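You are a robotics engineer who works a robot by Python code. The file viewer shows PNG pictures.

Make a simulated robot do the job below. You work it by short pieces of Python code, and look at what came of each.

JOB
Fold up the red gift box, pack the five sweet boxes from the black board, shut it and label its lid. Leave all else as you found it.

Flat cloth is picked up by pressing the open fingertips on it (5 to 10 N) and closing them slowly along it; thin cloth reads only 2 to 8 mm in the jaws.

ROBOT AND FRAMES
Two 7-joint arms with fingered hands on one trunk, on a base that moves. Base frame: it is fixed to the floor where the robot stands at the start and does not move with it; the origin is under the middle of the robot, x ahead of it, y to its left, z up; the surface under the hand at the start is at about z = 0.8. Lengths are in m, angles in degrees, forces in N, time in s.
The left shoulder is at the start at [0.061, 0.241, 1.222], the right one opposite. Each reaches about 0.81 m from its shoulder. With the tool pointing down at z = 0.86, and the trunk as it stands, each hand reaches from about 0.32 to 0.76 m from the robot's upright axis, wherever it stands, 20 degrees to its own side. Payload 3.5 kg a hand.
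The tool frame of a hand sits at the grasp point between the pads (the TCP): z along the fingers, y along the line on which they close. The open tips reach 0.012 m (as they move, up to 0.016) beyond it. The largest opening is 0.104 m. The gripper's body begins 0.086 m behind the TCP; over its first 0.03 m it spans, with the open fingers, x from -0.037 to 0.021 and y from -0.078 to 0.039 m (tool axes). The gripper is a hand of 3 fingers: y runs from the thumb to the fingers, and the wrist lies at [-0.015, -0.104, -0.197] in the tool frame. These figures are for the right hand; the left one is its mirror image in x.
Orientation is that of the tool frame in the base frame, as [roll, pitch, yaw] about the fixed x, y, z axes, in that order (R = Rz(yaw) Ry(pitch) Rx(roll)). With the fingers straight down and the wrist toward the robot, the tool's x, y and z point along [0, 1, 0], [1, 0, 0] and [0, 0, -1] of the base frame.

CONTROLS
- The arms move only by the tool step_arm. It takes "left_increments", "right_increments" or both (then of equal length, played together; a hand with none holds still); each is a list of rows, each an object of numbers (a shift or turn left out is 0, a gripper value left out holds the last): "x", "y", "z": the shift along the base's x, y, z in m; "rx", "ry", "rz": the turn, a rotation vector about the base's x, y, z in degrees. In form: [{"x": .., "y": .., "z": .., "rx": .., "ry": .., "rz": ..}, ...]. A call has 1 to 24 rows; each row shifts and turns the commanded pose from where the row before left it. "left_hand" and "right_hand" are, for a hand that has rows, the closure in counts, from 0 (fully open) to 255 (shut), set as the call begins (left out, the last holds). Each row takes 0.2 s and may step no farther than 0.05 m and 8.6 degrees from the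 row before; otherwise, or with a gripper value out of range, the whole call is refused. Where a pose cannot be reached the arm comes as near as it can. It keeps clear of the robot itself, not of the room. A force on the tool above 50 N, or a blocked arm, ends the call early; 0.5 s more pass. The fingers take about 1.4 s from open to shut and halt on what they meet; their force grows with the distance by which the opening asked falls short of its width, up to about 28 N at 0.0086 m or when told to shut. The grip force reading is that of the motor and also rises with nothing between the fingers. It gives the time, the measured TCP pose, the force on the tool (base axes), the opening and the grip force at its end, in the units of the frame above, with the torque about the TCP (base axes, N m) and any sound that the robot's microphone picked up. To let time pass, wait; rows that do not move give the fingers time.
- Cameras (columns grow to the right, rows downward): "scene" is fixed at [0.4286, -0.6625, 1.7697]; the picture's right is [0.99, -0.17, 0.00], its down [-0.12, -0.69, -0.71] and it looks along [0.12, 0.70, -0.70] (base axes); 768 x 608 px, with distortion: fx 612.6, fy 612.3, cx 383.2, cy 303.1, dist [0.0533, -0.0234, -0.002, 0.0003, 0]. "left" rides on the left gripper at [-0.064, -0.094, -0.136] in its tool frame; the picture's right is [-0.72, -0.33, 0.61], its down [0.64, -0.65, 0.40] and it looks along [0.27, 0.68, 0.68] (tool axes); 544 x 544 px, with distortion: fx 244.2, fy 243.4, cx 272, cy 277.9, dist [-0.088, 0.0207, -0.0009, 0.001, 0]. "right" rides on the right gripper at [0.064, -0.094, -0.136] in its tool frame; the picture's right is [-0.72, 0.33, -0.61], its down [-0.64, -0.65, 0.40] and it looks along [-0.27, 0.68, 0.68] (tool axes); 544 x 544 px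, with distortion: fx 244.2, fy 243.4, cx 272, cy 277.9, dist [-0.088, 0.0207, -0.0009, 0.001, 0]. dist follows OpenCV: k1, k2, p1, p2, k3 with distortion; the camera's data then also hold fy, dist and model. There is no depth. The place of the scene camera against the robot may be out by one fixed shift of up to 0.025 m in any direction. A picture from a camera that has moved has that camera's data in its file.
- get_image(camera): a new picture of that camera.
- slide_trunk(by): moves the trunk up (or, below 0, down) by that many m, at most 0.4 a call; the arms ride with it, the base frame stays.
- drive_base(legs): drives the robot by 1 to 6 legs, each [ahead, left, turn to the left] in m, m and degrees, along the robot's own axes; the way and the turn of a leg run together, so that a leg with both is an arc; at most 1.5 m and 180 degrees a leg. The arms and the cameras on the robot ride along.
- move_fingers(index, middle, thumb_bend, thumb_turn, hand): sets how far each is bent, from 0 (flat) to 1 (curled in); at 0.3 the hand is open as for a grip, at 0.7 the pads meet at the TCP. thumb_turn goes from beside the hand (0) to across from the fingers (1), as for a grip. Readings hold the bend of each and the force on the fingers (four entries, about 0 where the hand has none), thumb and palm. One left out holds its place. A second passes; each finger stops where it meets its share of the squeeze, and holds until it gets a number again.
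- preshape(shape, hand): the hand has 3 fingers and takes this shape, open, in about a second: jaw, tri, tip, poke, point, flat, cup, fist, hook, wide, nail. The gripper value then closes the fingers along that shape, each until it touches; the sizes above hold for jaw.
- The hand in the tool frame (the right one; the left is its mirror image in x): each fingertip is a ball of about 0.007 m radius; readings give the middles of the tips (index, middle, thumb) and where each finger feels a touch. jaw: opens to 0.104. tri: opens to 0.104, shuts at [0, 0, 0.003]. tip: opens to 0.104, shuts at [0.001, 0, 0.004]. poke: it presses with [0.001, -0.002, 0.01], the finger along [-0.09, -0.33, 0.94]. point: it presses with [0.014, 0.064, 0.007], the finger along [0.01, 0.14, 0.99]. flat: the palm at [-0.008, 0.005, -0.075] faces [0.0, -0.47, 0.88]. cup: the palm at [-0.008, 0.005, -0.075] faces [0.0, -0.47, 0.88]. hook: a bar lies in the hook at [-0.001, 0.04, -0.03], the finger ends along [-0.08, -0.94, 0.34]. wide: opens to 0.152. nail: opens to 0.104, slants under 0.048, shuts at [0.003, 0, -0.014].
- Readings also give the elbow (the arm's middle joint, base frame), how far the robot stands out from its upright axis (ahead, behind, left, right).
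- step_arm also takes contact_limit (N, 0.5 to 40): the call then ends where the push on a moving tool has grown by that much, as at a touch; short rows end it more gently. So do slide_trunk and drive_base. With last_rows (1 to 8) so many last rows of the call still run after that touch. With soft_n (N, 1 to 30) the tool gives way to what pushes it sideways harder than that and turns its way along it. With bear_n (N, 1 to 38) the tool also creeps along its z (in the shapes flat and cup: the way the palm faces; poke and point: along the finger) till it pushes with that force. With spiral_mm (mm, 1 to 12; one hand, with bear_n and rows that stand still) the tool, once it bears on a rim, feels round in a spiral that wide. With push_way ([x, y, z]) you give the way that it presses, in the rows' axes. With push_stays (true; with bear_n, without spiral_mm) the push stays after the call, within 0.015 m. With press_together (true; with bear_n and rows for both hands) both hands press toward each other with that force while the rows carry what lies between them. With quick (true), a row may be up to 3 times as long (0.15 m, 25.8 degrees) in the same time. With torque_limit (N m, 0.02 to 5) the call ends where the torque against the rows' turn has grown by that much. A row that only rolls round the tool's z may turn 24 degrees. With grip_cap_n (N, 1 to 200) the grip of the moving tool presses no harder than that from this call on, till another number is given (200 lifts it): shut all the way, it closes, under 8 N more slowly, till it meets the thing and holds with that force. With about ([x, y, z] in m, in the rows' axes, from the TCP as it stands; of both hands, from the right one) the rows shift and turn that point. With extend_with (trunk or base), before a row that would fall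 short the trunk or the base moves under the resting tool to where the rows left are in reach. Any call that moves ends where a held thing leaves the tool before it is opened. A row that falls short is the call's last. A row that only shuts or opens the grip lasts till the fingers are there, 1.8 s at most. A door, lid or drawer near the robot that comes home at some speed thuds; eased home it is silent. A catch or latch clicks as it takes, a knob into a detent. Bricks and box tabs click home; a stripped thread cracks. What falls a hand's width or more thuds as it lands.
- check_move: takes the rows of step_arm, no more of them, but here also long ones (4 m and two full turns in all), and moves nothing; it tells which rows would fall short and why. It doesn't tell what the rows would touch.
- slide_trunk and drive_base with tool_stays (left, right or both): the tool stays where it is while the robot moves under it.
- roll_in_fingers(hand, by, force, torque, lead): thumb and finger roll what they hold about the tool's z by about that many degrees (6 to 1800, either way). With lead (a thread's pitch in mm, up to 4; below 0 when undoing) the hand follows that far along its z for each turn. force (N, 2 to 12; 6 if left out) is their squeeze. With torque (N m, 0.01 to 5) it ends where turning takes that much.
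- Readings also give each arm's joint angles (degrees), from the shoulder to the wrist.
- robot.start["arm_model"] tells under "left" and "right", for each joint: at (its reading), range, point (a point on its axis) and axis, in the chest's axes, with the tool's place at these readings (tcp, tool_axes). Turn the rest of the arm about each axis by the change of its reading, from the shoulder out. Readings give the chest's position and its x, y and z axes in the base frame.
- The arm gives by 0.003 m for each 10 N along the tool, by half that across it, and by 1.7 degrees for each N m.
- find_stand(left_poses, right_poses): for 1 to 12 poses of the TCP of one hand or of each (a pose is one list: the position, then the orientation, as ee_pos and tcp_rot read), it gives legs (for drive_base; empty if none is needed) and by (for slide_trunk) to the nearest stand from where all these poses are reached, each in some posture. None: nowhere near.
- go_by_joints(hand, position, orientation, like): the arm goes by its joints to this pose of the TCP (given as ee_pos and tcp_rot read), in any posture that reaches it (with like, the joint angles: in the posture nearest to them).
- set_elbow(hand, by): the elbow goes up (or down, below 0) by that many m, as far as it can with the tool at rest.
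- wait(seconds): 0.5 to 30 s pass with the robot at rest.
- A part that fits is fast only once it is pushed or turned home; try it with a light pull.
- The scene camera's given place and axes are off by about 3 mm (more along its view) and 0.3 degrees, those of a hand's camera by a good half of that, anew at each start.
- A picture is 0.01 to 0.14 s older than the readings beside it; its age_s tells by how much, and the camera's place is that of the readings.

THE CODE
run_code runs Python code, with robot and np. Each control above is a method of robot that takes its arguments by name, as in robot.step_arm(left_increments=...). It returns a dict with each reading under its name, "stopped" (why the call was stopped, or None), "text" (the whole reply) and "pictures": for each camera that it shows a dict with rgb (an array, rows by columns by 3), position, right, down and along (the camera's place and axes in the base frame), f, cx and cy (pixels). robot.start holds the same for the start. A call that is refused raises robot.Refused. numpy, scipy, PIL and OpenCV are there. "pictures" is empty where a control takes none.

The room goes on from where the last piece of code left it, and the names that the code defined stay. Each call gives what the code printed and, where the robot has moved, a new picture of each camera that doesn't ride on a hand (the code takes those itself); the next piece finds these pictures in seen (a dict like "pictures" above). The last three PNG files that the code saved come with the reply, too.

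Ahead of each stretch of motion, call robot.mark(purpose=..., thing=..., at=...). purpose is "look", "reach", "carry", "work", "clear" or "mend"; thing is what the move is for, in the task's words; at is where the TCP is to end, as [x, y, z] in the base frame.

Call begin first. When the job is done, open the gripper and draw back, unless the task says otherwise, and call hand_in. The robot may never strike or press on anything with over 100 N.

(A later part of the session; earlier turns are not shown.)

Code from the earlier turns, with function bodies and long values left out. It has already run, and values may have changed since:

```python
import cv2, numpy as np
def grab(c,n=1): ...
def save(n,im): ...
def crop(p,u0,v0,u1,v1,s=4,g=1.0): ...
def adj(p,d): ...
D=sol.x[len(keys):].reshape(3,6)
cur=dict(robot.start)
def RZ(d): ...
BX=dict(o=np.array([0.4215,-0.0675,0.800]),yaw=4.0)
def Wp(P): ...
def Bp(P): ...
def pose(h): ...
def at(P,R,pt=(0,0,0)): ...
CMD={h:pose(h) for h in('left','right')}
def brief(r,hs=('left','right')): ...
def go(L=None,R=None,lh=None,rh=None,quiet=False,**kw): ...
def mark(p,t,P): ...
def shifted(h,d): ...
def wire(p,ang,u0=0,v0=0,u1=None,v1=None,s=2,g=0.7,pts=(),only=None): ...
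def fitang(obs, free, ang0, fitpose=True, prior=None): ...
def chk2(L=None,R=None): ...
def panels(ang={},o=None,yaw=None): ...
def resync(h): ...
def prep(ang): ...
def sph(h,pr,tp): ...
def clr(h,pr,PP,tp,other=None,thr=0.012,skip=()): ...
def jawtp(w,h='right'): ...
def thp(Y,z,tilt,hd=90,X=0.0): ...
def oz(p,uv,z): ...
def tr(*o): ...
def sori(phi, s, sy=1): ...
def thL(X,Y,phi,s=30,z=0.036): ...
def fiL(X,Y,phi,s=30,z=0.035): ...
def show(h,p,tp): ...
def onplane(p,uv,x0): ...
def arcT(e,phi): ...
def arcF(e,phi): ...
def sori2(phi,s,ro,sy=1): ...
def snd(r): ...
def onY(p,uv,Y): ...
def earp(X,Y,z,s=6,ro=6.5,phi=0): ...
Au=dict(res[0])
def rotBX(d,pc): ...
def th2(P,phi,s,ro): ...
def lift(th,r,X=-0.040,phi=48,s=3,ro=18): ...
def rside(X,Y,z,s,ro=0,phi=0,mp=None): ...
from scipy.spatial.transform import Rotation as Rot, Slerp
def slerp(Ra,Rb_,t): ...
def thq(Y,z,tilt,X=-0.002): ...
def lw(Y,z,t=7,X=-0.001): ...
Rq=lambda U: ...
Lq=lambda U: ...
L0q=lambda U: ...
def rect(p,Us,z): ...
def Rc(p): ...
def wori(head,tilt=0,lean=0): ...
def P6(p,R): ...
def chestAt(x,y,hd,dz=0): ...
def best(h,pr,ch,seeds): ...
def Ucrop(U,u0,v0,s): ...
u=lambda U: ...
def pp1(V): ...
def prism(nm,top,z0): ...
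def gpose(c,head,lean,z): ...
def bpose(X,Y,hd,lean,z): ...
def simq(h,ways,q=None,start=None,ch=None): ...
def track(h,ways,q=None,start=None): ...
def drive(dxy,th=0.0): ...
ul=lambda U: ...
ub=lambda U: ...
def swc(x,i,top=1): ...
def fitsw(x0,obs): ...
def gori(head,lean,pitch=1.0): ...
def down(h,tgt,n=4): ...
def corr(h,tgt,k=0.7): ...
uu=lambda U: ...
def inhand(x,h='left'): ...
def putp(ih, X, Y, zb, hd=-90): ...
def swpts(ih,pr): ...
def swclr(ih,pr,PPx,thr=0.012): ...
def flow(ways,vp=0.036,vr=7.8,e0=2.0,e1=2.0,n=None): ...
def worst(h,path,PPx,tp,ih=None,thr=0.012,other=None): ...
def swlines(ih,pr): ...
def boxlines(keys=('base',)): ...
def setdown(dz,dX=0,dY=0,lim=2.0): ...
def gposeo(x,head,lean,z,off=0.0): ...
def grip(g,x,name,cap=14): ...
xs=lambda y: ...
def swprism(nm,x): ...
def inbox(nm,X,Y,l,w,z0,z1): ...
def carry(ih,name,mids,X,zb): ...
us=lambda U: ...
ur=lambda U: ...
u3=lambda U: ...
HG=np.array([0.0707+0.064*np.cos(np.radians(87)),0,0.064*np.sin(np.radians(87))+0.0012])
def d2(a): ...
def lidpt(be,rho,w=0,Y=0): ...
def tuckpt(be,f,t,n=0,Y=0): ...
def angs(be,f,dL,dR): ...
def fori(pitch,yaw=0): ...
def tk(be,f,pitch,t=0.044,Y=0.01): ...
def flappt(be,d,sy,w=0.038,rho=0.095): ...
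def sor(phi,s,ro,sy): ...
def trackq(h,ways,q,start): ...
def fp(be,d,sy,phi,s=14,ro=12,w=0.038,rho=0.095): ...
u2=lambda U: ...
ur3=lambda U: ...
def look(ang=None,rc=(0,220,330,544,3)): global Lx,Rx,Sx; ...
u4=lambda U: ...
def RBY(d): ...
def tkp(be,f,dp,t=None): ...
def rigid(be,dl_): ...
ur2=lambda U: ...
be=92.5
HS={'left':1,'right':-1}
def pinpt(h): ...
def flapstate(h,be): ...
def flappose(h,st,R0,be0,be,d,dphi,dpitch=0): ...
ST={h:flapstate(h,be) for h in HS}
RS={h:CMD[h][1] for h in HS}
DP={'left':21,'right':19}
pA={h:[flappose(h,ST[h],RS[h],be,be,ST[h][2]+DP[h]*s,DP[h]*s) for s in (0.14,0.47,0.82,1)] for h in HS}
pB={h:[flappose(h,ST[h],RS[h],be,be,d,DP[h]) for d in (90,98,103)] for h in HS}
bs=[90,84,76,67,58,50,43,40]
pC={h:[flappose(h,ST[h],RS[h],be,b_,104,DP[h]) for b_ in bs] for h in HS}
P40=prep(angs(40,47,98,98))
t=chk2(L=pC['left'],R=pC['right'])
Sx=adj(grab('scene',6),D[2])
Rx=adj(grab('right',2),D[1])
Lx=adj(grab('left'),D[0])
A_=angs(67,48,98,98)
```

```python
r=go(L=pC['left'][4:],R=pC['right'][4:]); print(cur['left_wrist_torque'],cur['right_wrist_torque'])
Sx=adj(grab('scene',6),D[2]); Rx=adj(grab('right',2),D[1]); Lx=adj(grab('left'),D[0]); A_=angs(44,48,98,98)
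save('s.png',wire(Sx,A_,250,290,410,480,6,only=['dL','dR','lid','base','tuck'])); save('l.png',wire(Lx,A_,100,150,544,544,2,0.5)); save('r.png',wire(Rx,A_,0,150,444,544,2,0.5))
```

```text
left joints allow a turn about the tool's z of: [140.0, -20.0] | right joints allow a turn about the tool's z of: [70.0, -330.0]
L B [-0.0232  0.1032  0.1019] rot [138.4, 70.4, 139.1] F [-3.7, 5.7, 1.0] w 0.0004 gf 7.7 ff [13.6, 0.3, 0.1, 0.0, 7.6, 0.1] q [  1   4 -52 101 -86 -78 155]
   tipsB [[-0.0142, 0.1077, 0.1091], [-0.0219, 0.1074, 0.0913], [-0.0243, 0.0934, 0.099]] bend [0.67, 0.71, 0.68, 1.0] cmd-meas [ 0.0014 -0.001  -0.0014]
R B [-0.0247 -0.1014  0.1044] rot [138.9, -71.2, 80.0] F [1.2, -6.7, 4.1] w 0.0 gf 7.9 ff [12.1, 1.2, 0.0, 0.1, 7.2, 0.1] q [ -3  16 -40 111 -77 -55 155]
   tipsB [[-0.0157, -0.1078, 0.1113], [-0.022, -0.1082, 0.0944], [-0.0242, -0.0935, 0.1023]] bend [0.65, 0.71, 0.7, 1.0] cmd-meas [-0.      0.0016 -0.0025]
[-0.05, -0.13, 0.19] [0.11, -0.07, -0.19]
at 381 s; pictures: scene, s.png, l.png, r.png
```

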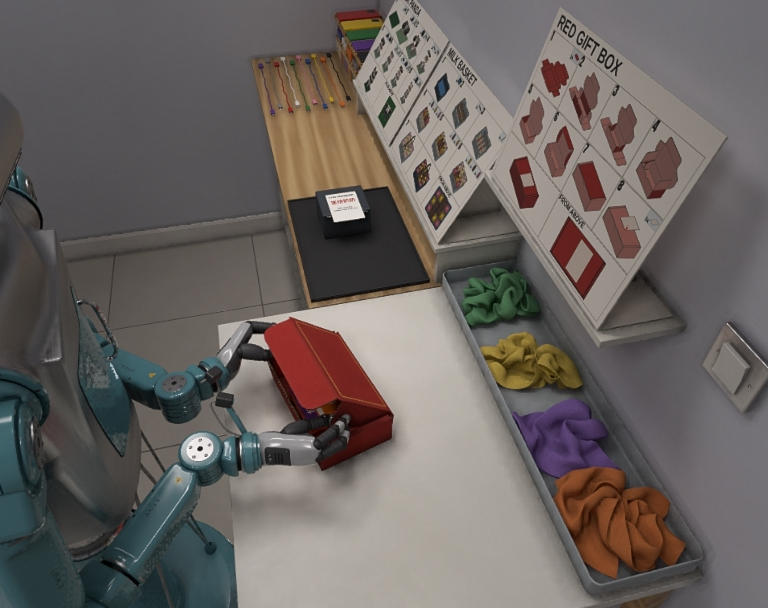

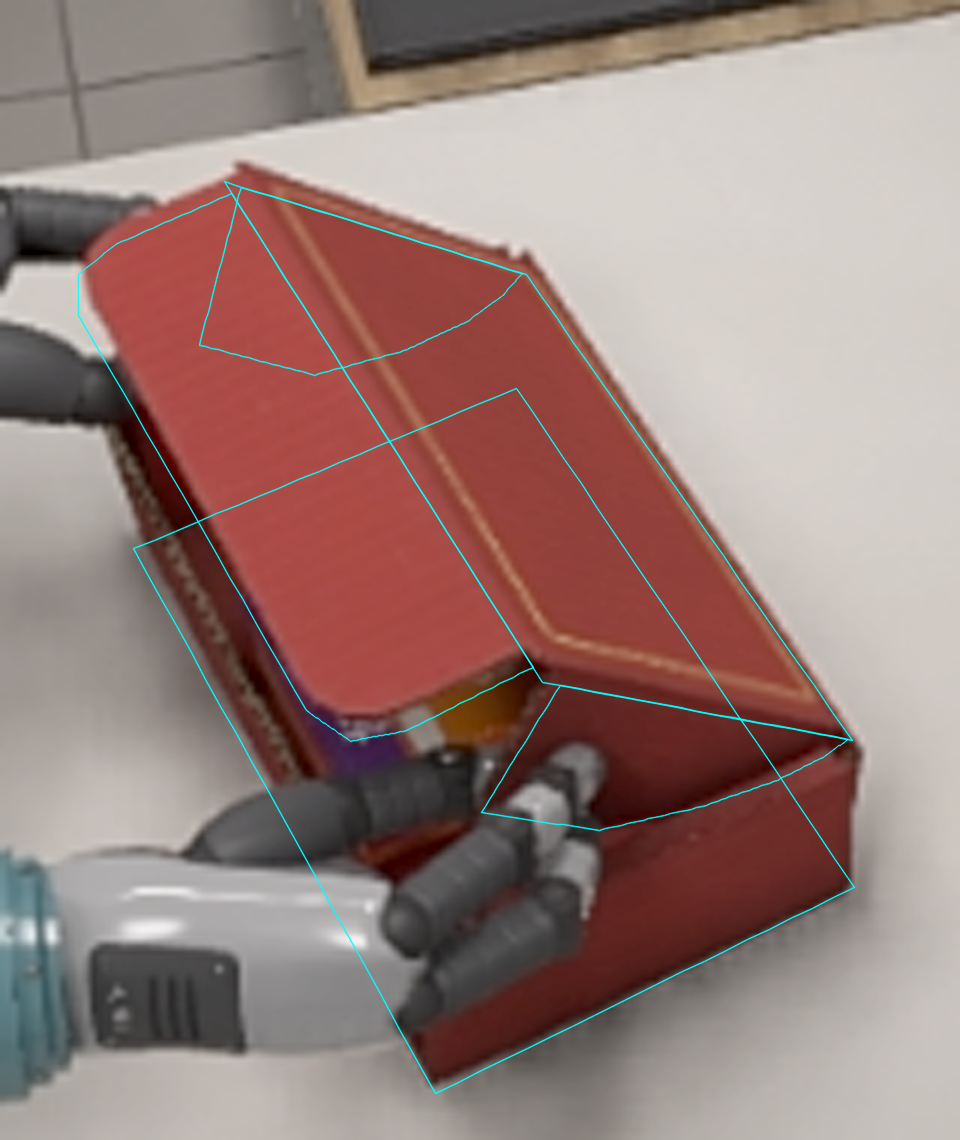

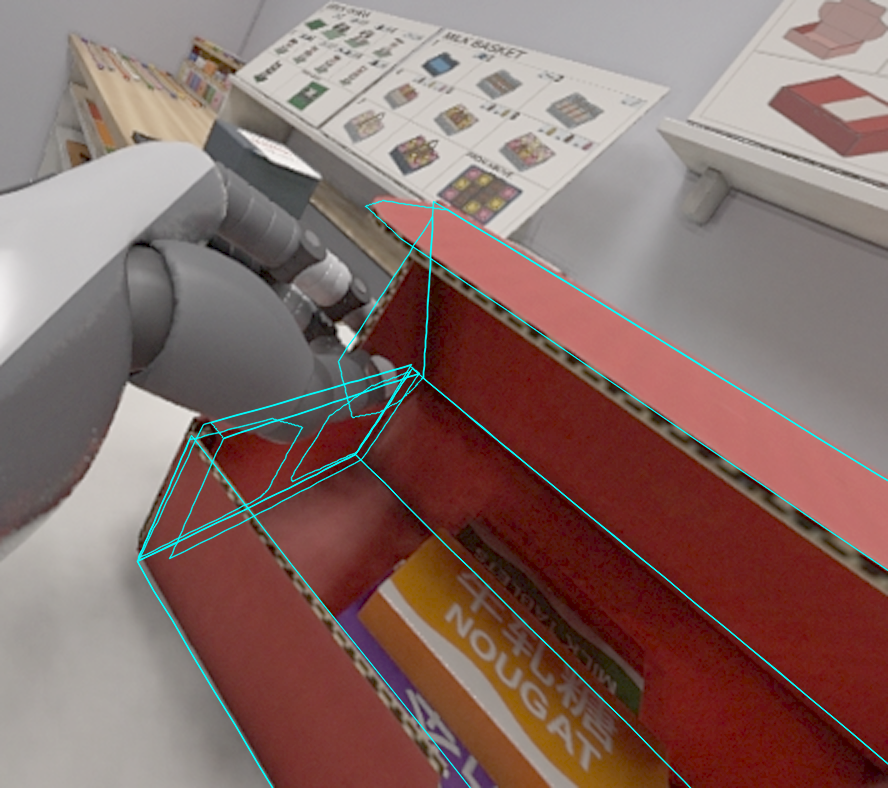

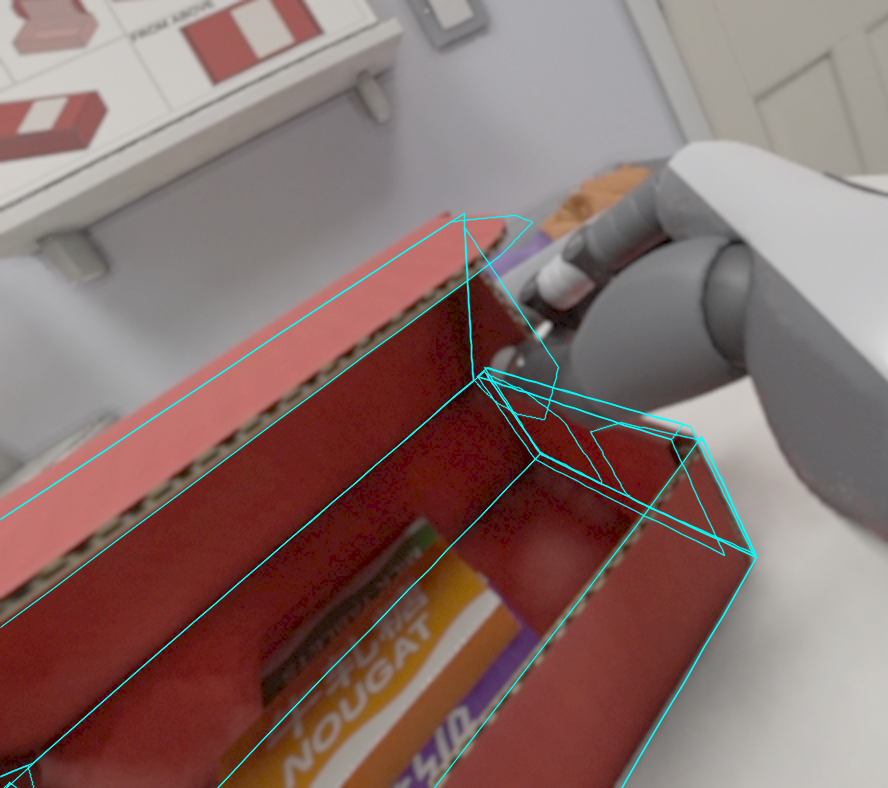

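```python
u6=lambda U:Ucrop(U,250,290,6)
obs=[(Sx,'base',1,u6((850,878))),(Sx,'base',2,u6((438,1086))),(Sx,'lid',1,u6((237,164))),(Sx,'lid',2,u6((541,662))),(Sx,'B',1,u6((527,254))),(Lx,'base',3,Ucrop((137,555),100,150,2)),(Rx,'base',2,Ucrop((755,556),0,150,2)),(Lx,'lid',1,Ucrop((440,205),100,150,2)),(Rx,'lid',2,Ucrop((448,212),0,150,2))]
a_,o_,y_=fitang(obs,['lid'],angs(44,47,95,95),True)
BX['o']=o_;BX['yaw']=y_; Au.update(a_); beN=180-87-Au['lid']; PP=prep(Au); print(beN)
wV=0.054; tV=jawtp(wV)
def vcup(be,f,t,Y=0.066,s=58,comp=0.0,gap=0.0):
    T=tuckpt(be,f,t,0.0088-comp,Y); Rb0=sori(0,s,-1); v=RZ(-BX['yaw'])@Rb0@(tV[1]-tV[2]); Ld=np.hypot(v[0],v[2])
    rr=np.linspace(0.13,0.04,400); M=np.array([lidpt(be,r_,-0.0082-gap,Y) for r_ in rr]); i=np.argmin(np.abs(np.linalg.norm(M-T,axis=1)-Ld))
    dv=M[i]-T; thn=np.degrees(np.arctan2(dv[2],dv[0])-np.arctan2(v[2],v[0]))
    R=RBY(thn)@Rb0; return (Wp(T)-R@tV[2],R)
KV=[(beN,47,0.041),(42,62,0.040),(37,80,0.038),(31,96,0.037),(26,101,0.035),(21,101,0.031),(18,99,0.027)]
for k in KV: 
    p=vcup(*k); print(k,show('right',p,tV),{a:b for a,b in clr('right',p,prep(angs(k[0],k[1],92,92)),tV,thr=0.008).items()})
resync('left'); resync('right'); a=CMD['right']; V0=vcup(*KV[0])
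wR=[a,(a[0]-0.035*a[1][:,2]+Wp([0,-0.002,0])-Wp([0,0,0]),a[1]),at([-0.075,-0.15,0.135],sori2(55,22,8,-1)),at([-0.05,-0.11,0.205],sori2(25,40,-5,-1)),(V0[0]+RZ(BX['yaw'])@[0,-0.05,0.03],V0[1]),(V0[0]+[0,0,0.006],V0[1])]
simq('right',wR[1:]+[vcup(*k) for k in KV])
pR=flow(wR); print(len(pR),worst('right',pR,PP,jawtp(0.03),thr=0.02,other=sph('left',pose('left'),np.array(cur['left_fingertips'])))); print(chk2(R=pR)[:300])
```

```text
{'B': 87.0, 'lid': 47.4, 'BeL': 90.0, 'BeR': 92.0, 'dR': 95.0, 'dL': 95.0, 'tuck': 47.0, 'F': 88.0, 'FeR': 92.0, 'FeL': 90.0, 'oR': 90.0, 'iR': 180.0, 'oL': 90.0, 'iL': 180.0} [0.4514 0.0427 0.8005] 19.5 res [0.8 0.3 0.5 1.9 1.6 0.8 2.  5.6 1.4]
45.641738458080674
(np.float64(45.641738458080674), 47, 0.041) [[0.006, 0.072, 0.157], [0.004, 0.057, 0.148], [-0.062, 0.066, 0.169]] {'idx-lid': 8, 'mid-lid': 0, 'thb-tuck': 0}
(42, 62, 0.04) [[0.002, 0.072, 0.15], [0.002, 0.057, 0.141], [-0.067, 0.066, 0.15]] {'idx-lid': 7, 'mid-lid': 0, 'thb-tuck': 0}
(37, 80, 0.038) [[0.0, 0.072, 0.139], [0.001, 0.057, 0.13], [-0.068, 0.066, 0.127]] {'idx-lid': 7, 'mid-lid': 0, 'thb-tuck': 0}
(31, 96, 0.037) [[0.0, 0.072, 0.126], [0.003, 0.057, 0.118], [-0.065, 0.066, 0.105]] {'idx-lid': 7, 'mid-lid': 0, 'thb-tuck': 0}
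(26, 101, 0.035) [[-0.001, 0.072, 0.118], [0.002, 0.057, 0.109], [-0.065, 0.066, 0.093]] {'idx-lid': 7, 'mid-lid': 0, 'thb-tuck': 0}
(21, 101, 0.031) [[-0.002, 0.072, 0.11], [0.001, 0.057, 0.102], [-0.066, 0.066, 0.084]] {'idx-lid': 7, 'mid-lid': 0, 'thb-tuck': 0}
(18, 99, 0.027) [[-0.003, 0.072, 0.106], [-0.0, 0.057, 0.098], [-0.067, 0.066, 0.082]] {'idx-lid': 8, 'mid-lid': 0, 'thb-tuck': 0}
[-0.058 -0.114  0.11 ] q [ -9.  20. -40. 117. -79. -56. 155.] err 0.0 elbowB [-0.5  -0.25  0.14]
[-0.075 -0.15   0.135] q [-11.  42. -32. 134. -47. -47. 144.] err 0.0 elbowB [-0.51 -0.36  0.19]
[-0.05  -0.11   0.205] q [ 30.  57. -41. 141.  24. -62. 111.] err 0.0017 elbowB [-0.38 -0.42  0.27]
[-0.027  0.014  0.194] q [ 60.  30. -58. 117.  53. -77.  78.] err 0.0 elbowB [-0.23 -0.33  0.28]
[-0.027  0.064  0.17 ] q [ 59.  22. -62. 112.  45. -77.  82.] err 0.0 elbowB [-0.21 -0.29  0.26]
[-0.027  0.064  0.164] q [ 59.  23. -63. 112.  45. -76.  82.] err 0.0001 elbowB [-0.21 -0.29  0.26]
[-0.032  0.064  0.152] q [ 54.  25. -66. 119.  30. -71.  84.] err 0.0 elbowB [-0.23 -0.3   0.24]
[-0.033  0.064  0.134] q [ 48.  27. -69. 121.  14. -65.  86.] err 0.0 elbowB [-0.26 -0.31  0.22]
[-0.033  0.064  0.117] q [ 43.  28. -71. 120.  -1. -58.  87.] err 0.0 elbowB [-0.28 -0.31  0.2 ]
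[-0.033  0.064  0.107] q [ 40.  28. -72. 119.  -7. -55.  89.] err 0.0 elbowB [-0.29 -0.31  0.2 ]
[-0.034  0.064  0.099] q [ 38.  28. -72. 118. -10. -54.  89.] err 0.0 elbowB [-0.3  -0.31  0.19]
[-0.035  0.064  0.095] q [ 39.  28. -72. 118.  -9. -54.  89.] err 0.0 elbowB [-0.3  -0.31  0.19]
17 {'idx-dR': (8, 0), 'mid-dR': (14, 0), 'thb-dR': (12, 0), 'mid-lid': (-2, 16), 'mid-tuck': (5, 15), 'idx-lid': (6, 16), 'idx-tuck': (7, 16), 'thb-tuck': (3, 16)}
every row is in reach
right fingertips at the last pose, as now bent (base frame): [[0.411, 0.105, 0.968], [0.41, 0.088, 0.962], [0.397, 0.093, 0.971]]
at 381 s; pictures: scene
```

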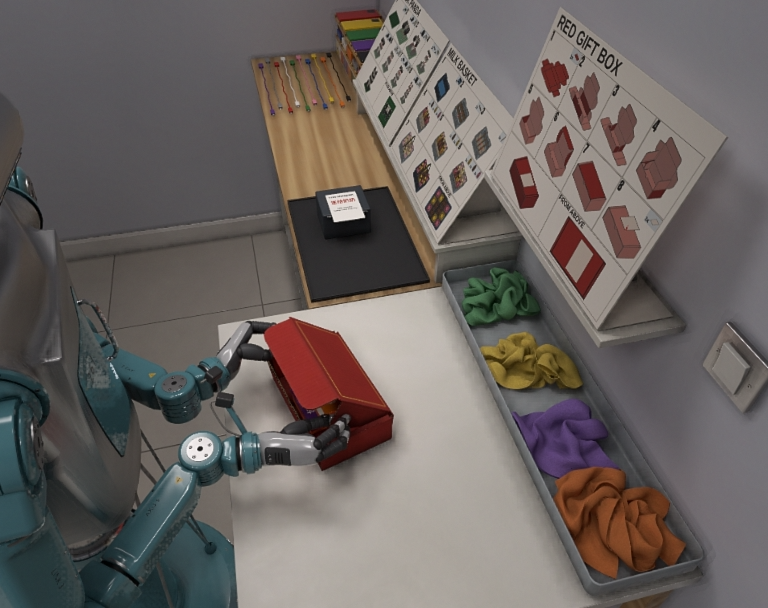

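```python
r=go(L=[shifted('left',[0,0.0025,0]),shifted('left',[0,0.005,0])],R=[shifted('right',[0,-0.0025,0]),shifted('right',[0,-0.005,0])]); print(cur['left_wrist_torque'],cur['right_wrist_torque'])
a=CMD['right']
wR=[a,(a[0]-0.035*a[1][:,2]+RZ(BX['yaw'])@[0,-0.004,0],a[1]),at([-0.078,-0.16,0.135],sori2(55,22,8,-1)),at([-0.045,-0.115,0.21],sori2(25,40,-5,-1)),(V0[0]+RZ(BX['yaw'])@[0,-0.05,0.032],V0[1]),(V0[0]+[0,0,0.012],V0[1])]
pR=[a]+flow(wR); w=worst('right',pR,PP,tV,thr=0.02,other=sph('left',pose('left'),np.array(cur['left_fingertips']))); print(len(pR),w); t=chk2(R=pR); print(t[:100])
if 'every row' in t and min(v[0] for v in w.values())>4 and not r.get('stopped'):
    mark('reach','lid and tuck',V0[0])
    r=go(R=pR,rh=255*(1-wV/0.104)); brief(cur,['left']); print(cur['left_wrist_torque'])
Sx=adj(grab('scene',6),D[2]); Rx=adj(grab('right',2),D[1]); Lx=adj(grab('left'),D[0])
save('s.png',wire(Sx,Au,250,290,410,480,6,only=['dL','dR','lid','base','tuck'])); save('l.png',wire(Lx,Au,100,100,544,544,2,0.6)); save('r.png',wire(Rx,Au,100,150,544,544,2,0.7,only=['lid','base','tuck','F']))
```

```text
left joints allow a turn about the tool's z of: [140.0, -20.0] | right joints allow a turn about the tool's z of: [70.0, -320.0]
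L B [-0.0252  0.1069  0.1015] rot [138.8, 70.3, 139.3] F [-2.7, 3.7, -1.0] w 0.0003 gf 7.9 ff [9.7, 0.8, 0.0, 0.0, 6.6, 0.1] q [  1   5 -51 102 -86 -77 155]
   tipsB [[-0.0167, 0.1104, 0.1082], [-0.0239, 0.1111, 0.0909], [-0.0262, 0.0974, 0.0977]] bend [0.68, 0.71, 0.68, 1.0] cmd-meas [ 0.0014 -0.0006 -0.0002]
R B [-0.0257 -0.1085  0.1039] rot [139.3, -71.2, 79.9] F [0.3, -3.3, 4.6] w 0.0 gf 8.5 ff [8.3, 1.5, 0.0, 0.1, 6.3, 0.0] q [ -4  16 -40 112 -77 -54 155]
   tipsB [[-0.0169, -0.1134, 0.1108], [-0.023, -0.1153, 0.0939], [-0.0252, -0.1006, 0.1018]] bend [0.66, 0.71, 0.7, 1.0] cmd-meas [-0.0005  0.0021 -0.0023]
[-0.05, -0.09, 0.08] [0.05, -0.02, -0.06]
18 {'thb-dR': (19, 1), 'mid-lid': (9, 17), 'idx-lid': (16, 17), 'mid-tuck': (17, 16), 'thb-tuck': (12, 17), 'idx-tuck': (20, 17)}
every row is in reach
right fingertips at the last pose, as now bent (base frame): [[0.41, 0.104, 0.
right joints allow a turn about the tool's z of: [120.0, -210.0]
R B [-0.0281  0.0632  0.1793] rot [-164.9, -30.9, 101.5] F [0.0, 0.3, -0.2] w 0.054 gf 0.1 ff [0.0, 0.0, 0.1, 0.0, 0.1, 0.1] q [ 62  23 -64 113  47 -77  83]
   tipsB [[0.0049, 0.0702, 0.1713], [0.0029, 0.0564, 0.1629], [-0.0624, 0.0645, 0.1846]] bend [0.49, 0.49, 0.49, 1.0] cmd-meas [ 0.0006  0.0015 -0.0028]
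right joints allow a turn about the tool's z of: [120.0, -210.0]
L B [-0.0245  0.1055  0.1014] rot [139.1, 70.2, 139.3] F [0.0, 1.3, 1.9] w 0.0001 gf 8.2 ff [7.0, 1.3, 0.1, 0.0, 6.8, 0.0] q [  1   5 -51 102 -86 -77 155]
   tipsB [[-0.0176, 0.1085, 0.1076], [-0.0233, 0.1097, 0.0908], [-0.0251, 0.0953, 0.0983]] bend [0.7, 0.71, 0.68, 1.0] cmd-meas [ 0.0003  0.0005 -0.0001]
[0.0, -0.06, 0.04]
at 387 s; pictures: scene, s.png, l.png, r.png
```

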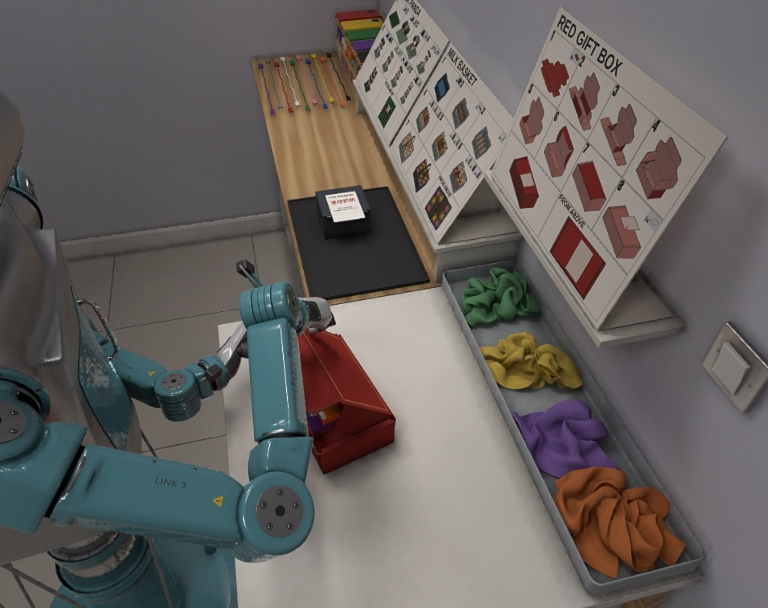

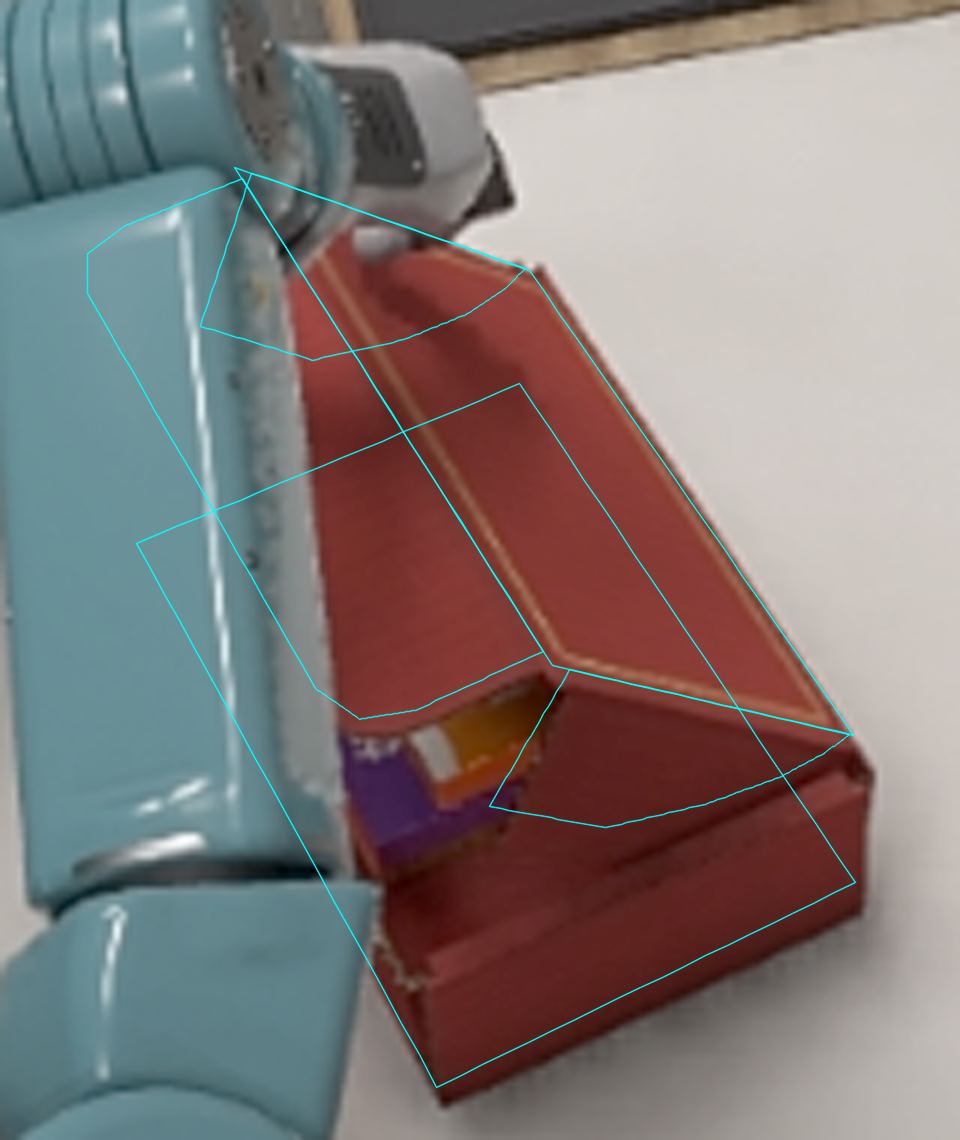

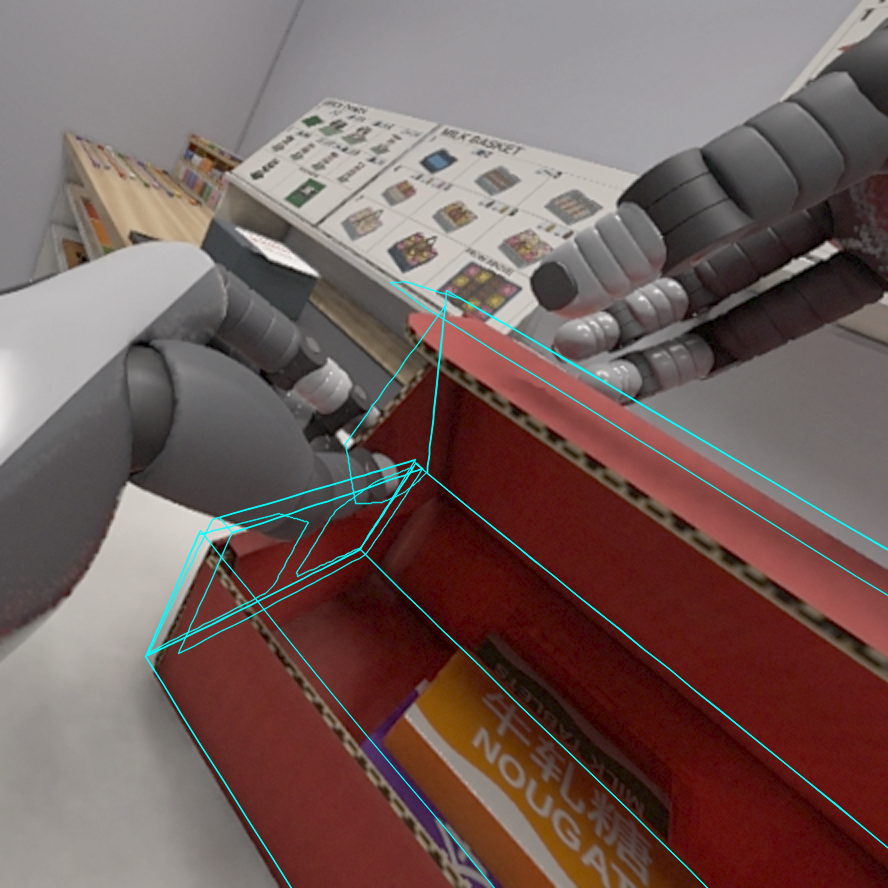

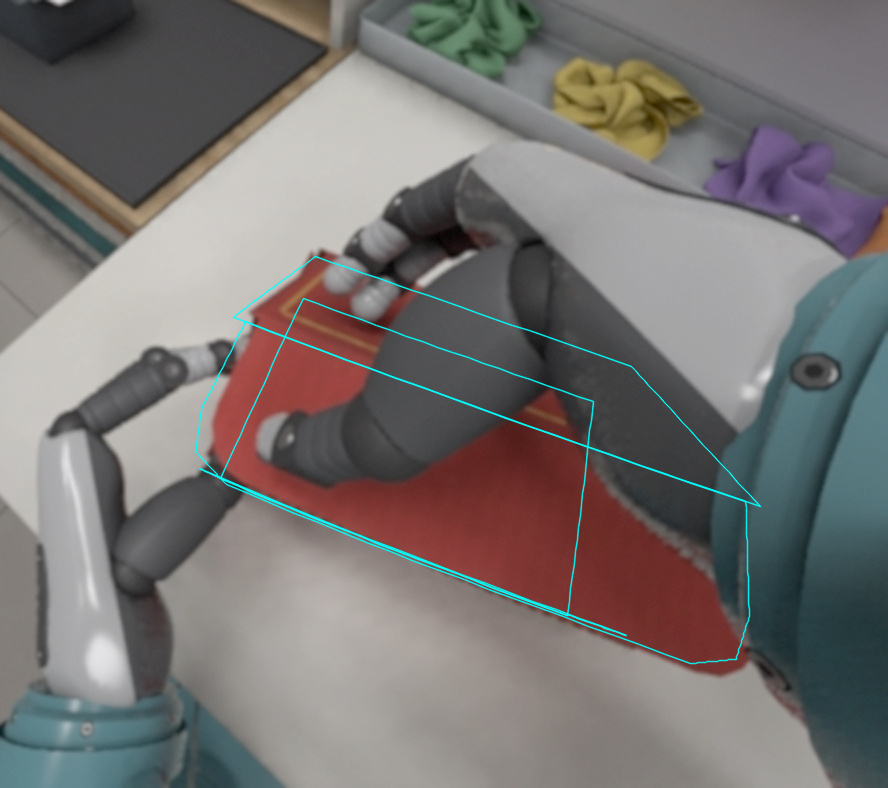

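```python
import inspect
print(Au, beN, wV, tV)
aN=angs(44,47,Au['dL'],Au['dR'])
look(aN)
```

```text
{'B': 87, 'lid': np.float64(47.358261541919326), 'BeL': 90, 'BeR': 92, 'dR': 95, 'dL': 95, 'tuck': 47, 'F': 88, 'FeR': 92, 'FeL': 90, 'oR': 90, 'iR': 180, 'oL': 90, 'iL': 180} 45.641738458080674 0.054 [[ 0.006   0.034   0.004 ]
 [-0.011   0.034   0.004 ]
 [ 0.     -0.0348  0.003 ]]
at 387 s; pictures: s.png, l.png, r.png
```

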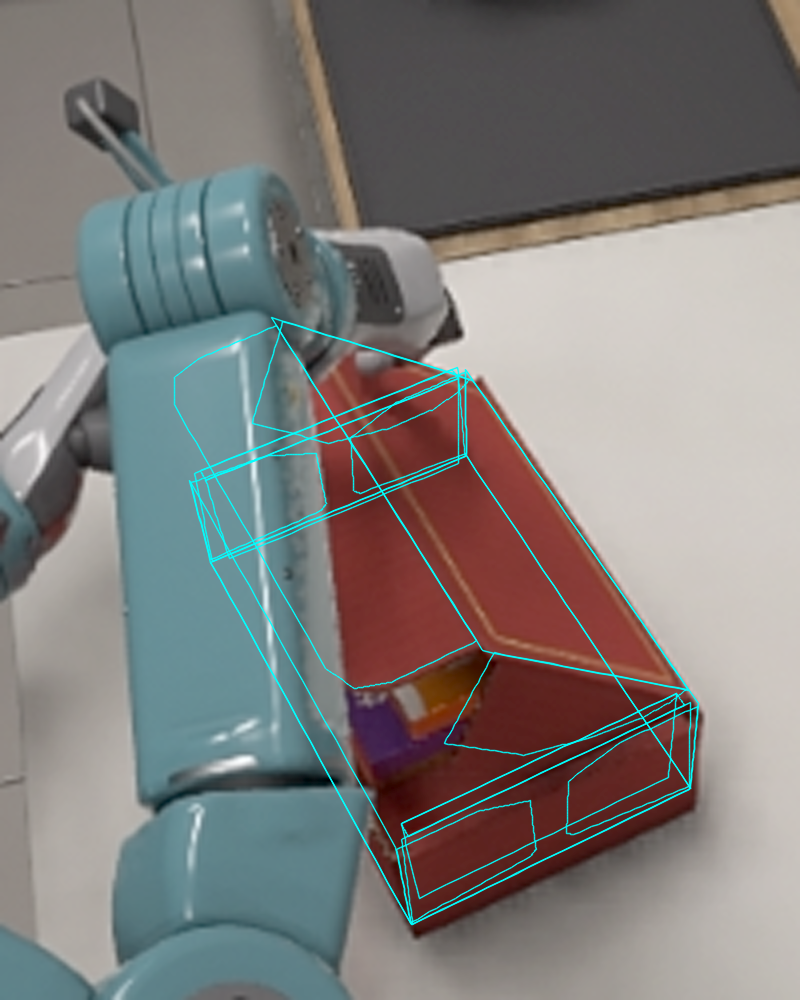

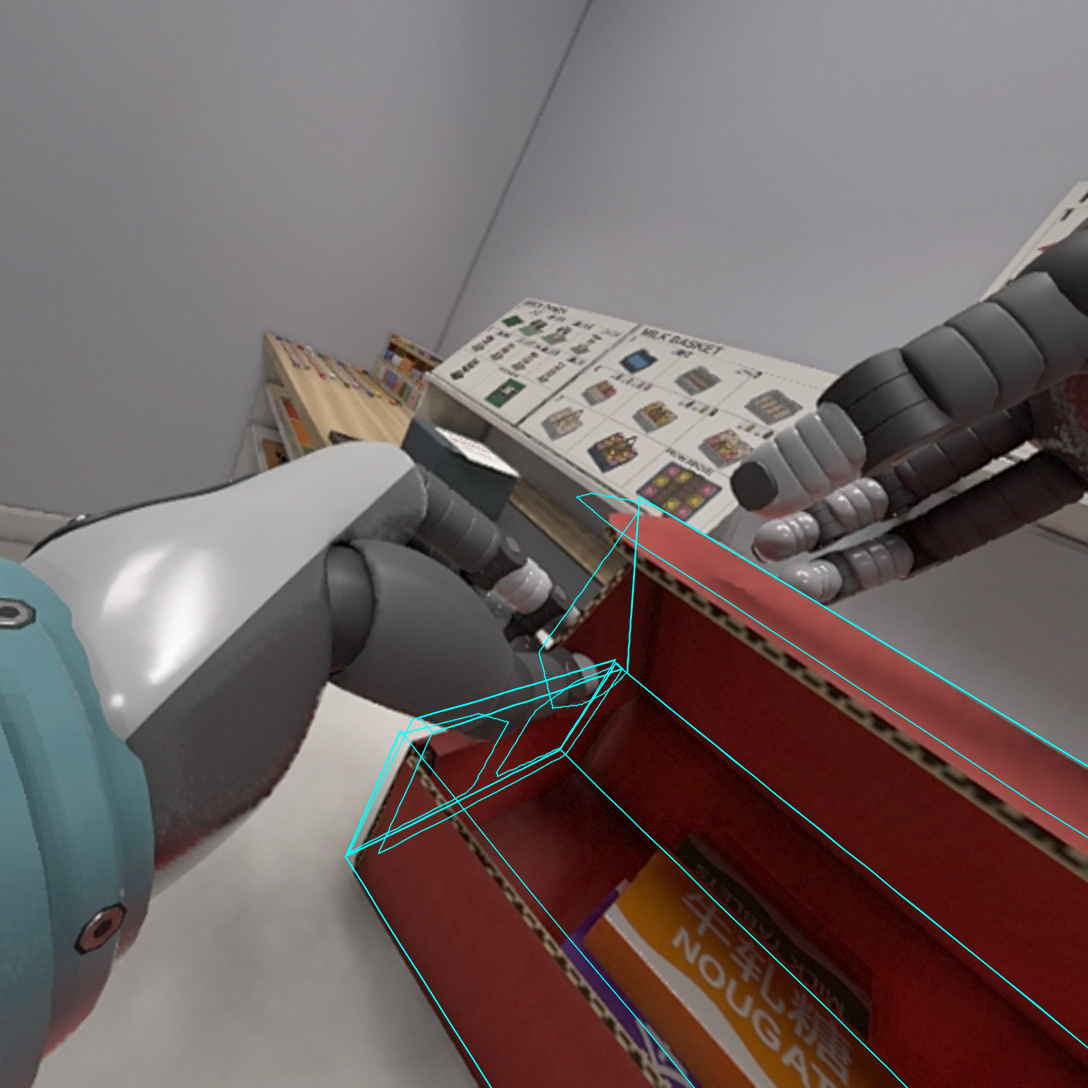

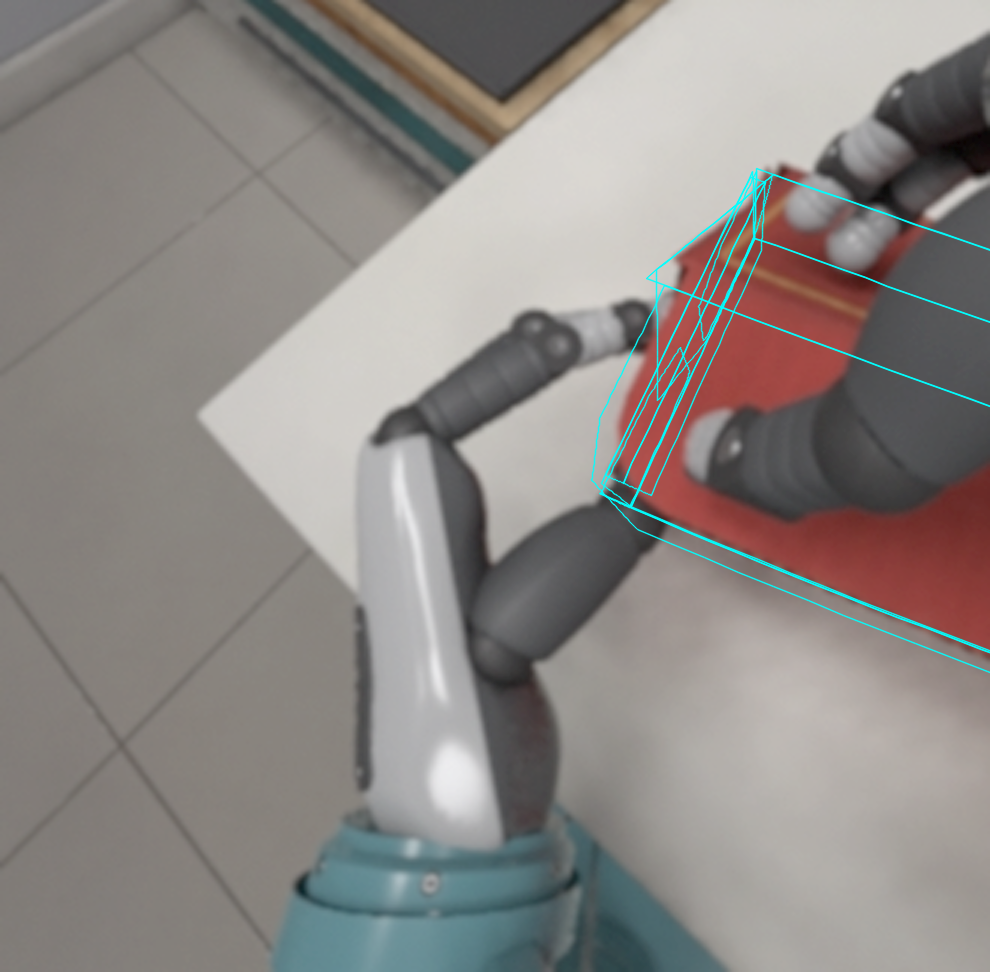

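```python
P=panels(aN)
for k in ['base','B','F','lid','tuck','oL','oR','dL','dR']:
    if k in P: print(k,[Bp(v).round(4).tolist() for v in P[k]])
print(P.keys())
save('s.png',crop(Sx,270,300,420,490,6,0.7)); save('l.png',crop(Lx,150,220,400,500,4,0.6)); save('r.png',crop(Rx,170,250,330,420,6,0.8))
```

```text
base [[0.0707, 0.1158, 0.0012], [0.0707, -0.1158, 0.0012], [-0.0707, -0.1158, 0.0012], [-0.0707, 0.1158, 0.0012]]
B [[0.0707, 0.1158, 0.0012], [0.074, 0.1158, 0.0651], [0.074, -0.1158, 0.0651], [0.0707, -0.1158, 0.0012]]
F [[-0.0707, 0.1158, 0.0012], [-0.0729, 0.1158, 0.0652], [-0.0729, -0.1158, 0.0652], [-0.0707, -0.1158, 0.0012]]
lid [[0.074, 0.1076, 0.0651], [-0.0231, 0.1076, 0.1589], [-0.0231, -0.1076, 0.1589], [0.074, -0.1076, 0.0651]]
tuck [[-0.0231, 0.102, 0.1589], [-0.061, 0.102, 0.1569], [-0.075, 0.097, 0.1562], [-0.081, 0.082, 0.1559], [-0.081, -0.082, 0.1559], [-0.075, -0.097, 0.1562], [-0.061, -0.102, 0.1569], [-0.0231, -0.102, 0.1589]]
oL [[0.07, 0.1158, 0.0012], [0.07, 0.1158, 0.0687], [-0.07, 0.1158, 0.0687], [-0.07, 0.1158, 0.0012]]
oR [[0.07, -0.1158, 0.0012], [0.07, -0.1158, 0.0687], [-0.07, -0.1158, 0.0687], [-0.07, -0.1158, 0.0012]]
dL [[0.0726, 0.1076, 0.0665], [0.0649, 0.1068, 0.0614], [0.0502, 0.1057, 0.0577], [0.0262, 0.1043, 0.0587], [-0.006, 0.1029, 0.0671], [-0.0417, 0.1029, 0.1016], [-0.018, 0.1076, 0.154]]
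dR [[0.0726, -0.1076, 0.0665], [0.0649, -0.1068, 0.0614], [0.0502, -0.1057, 0.0577], [0.0262, -0.1043, 0.0587], [-0.006, -0.1029, 0.0671], [-0.0417, -0.1029, 0.1016], [-0.018, -0.1076, 0.154]]
dict_keys(['base', 'B', 'BeL', 'BeR', 'F', 'FeL', 'FeR', 'lid', 'dL', 'oL', 'sL', 'iL', 'dR', 'oR', 'sR', 'iR', 'tuck'])
at 387 s; pictures: s.png, l.png, r.png
```

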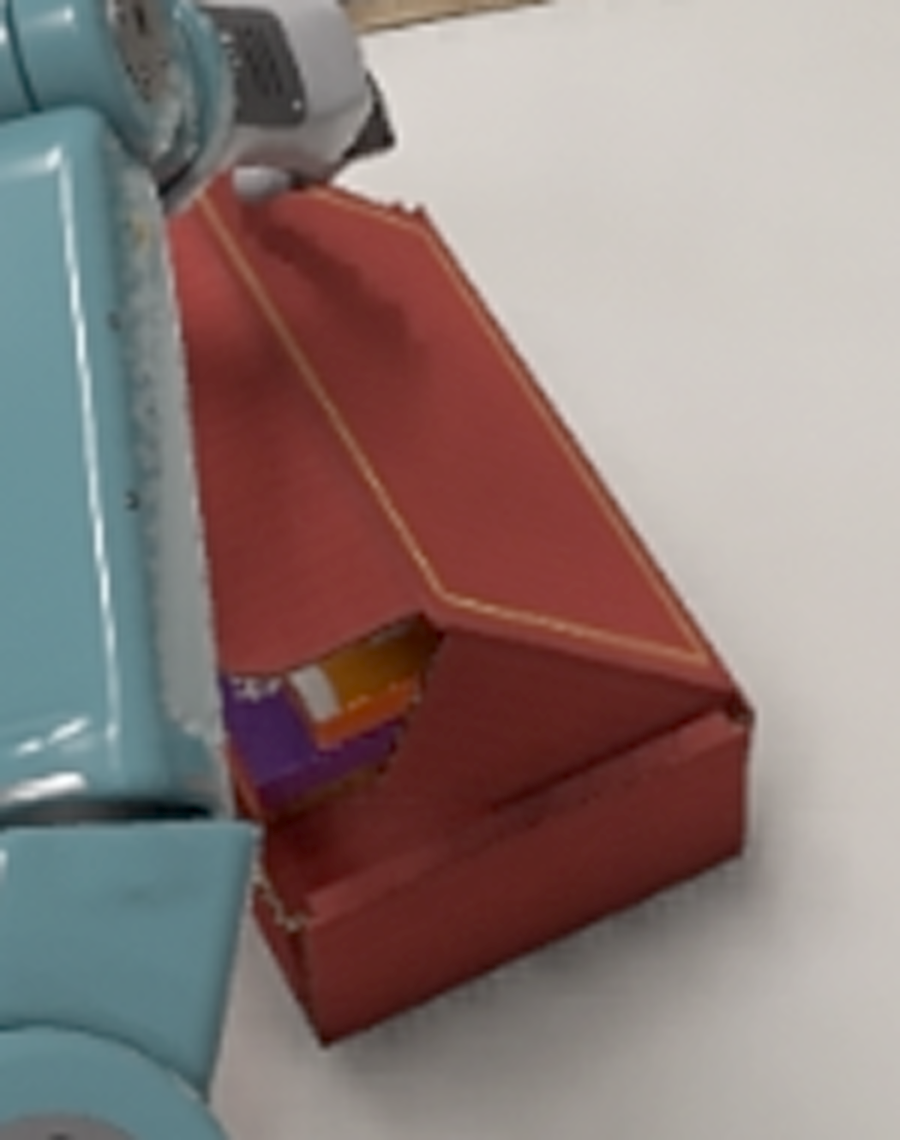

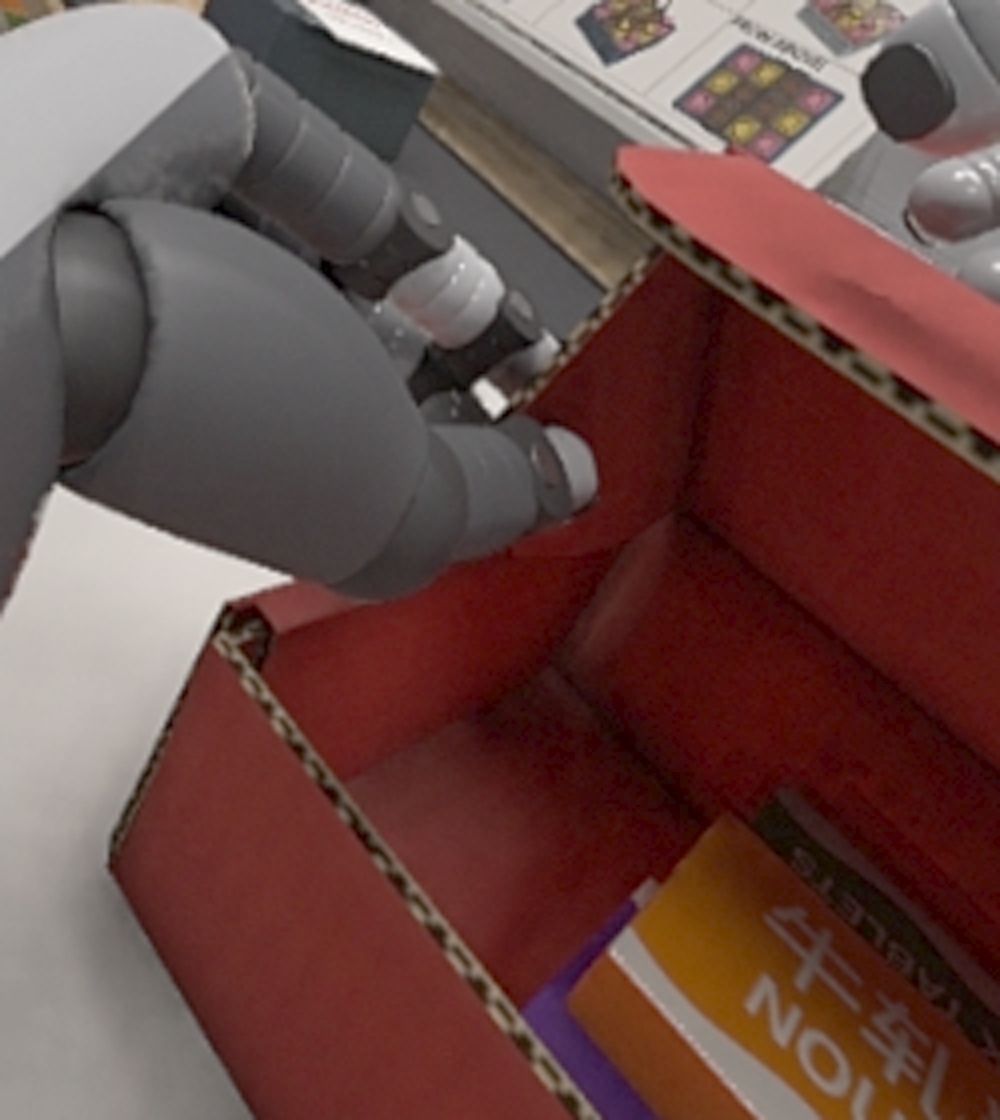

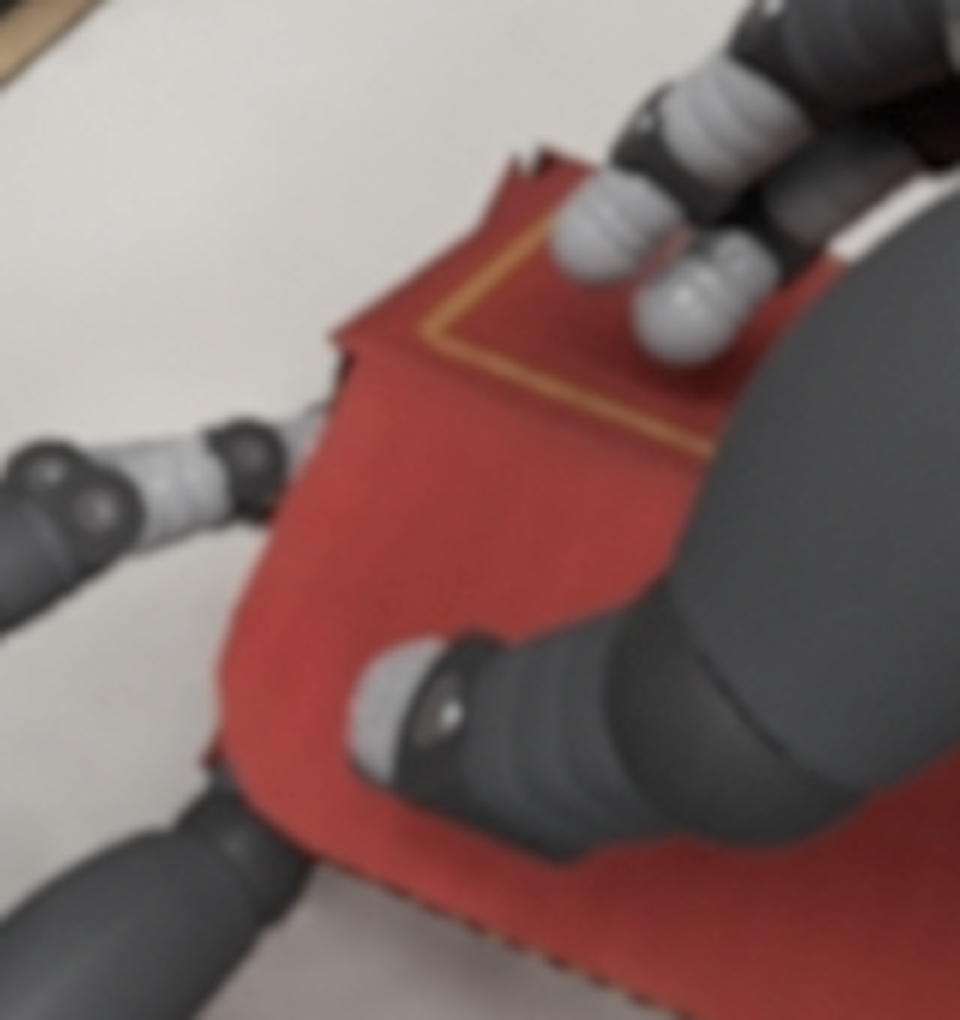

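```python
us=lambda U:Ucrop(U,270,300,6); ul=lambda U:Ucrop(U,150,220,4); ur=lambda U:Ucrop(U,170,250,6)
obs=[(Sx,'base',1,us((742,851))),(Sx,'base',2,us((326,1044))),(Sx,'lid',2,us((441,626))),(Sx,'B',1,us((421,208))),(Sx,'B',2,us((749,711))),
(Lx,'base',3,ul((113,862))),(Lx,'F',1,ul((221,638))),(Rx,'lid',1,ur((333,338))),(Rx,'B',1,ur((546,149))),(Rx,'tuck',3,ur((300,850))),(Rx,'tuck',1,ur((222,660)))]
a,o,yaw=fitang(obs,['lid','tuck','B','F'],aN)
print(Bp(o))
```

```text
{'B': 85.3, 'lid': 49.6, 'BeL': 90.0, 'BeR': 92.0, 'dR': 95.0, 'dL': 95.0, 'tuck': 39.6, 'F': 86.5, 'FeR': 92.0, 'FeL': 90.0, 'oR': 90.0, 'iR': 180.0, 'oL': 90.0, 'iL': 180.0} [0.4532 0.0356 0.8005] 18.73 res [0.9 1.2 0.3 0.8 1.9 0.7 7.  3.7 2.4 1.3 5.5]
[-0.00063691 -0.0073094   0.        ]
at 387 s; pictures: none, as the robot has not moved
```

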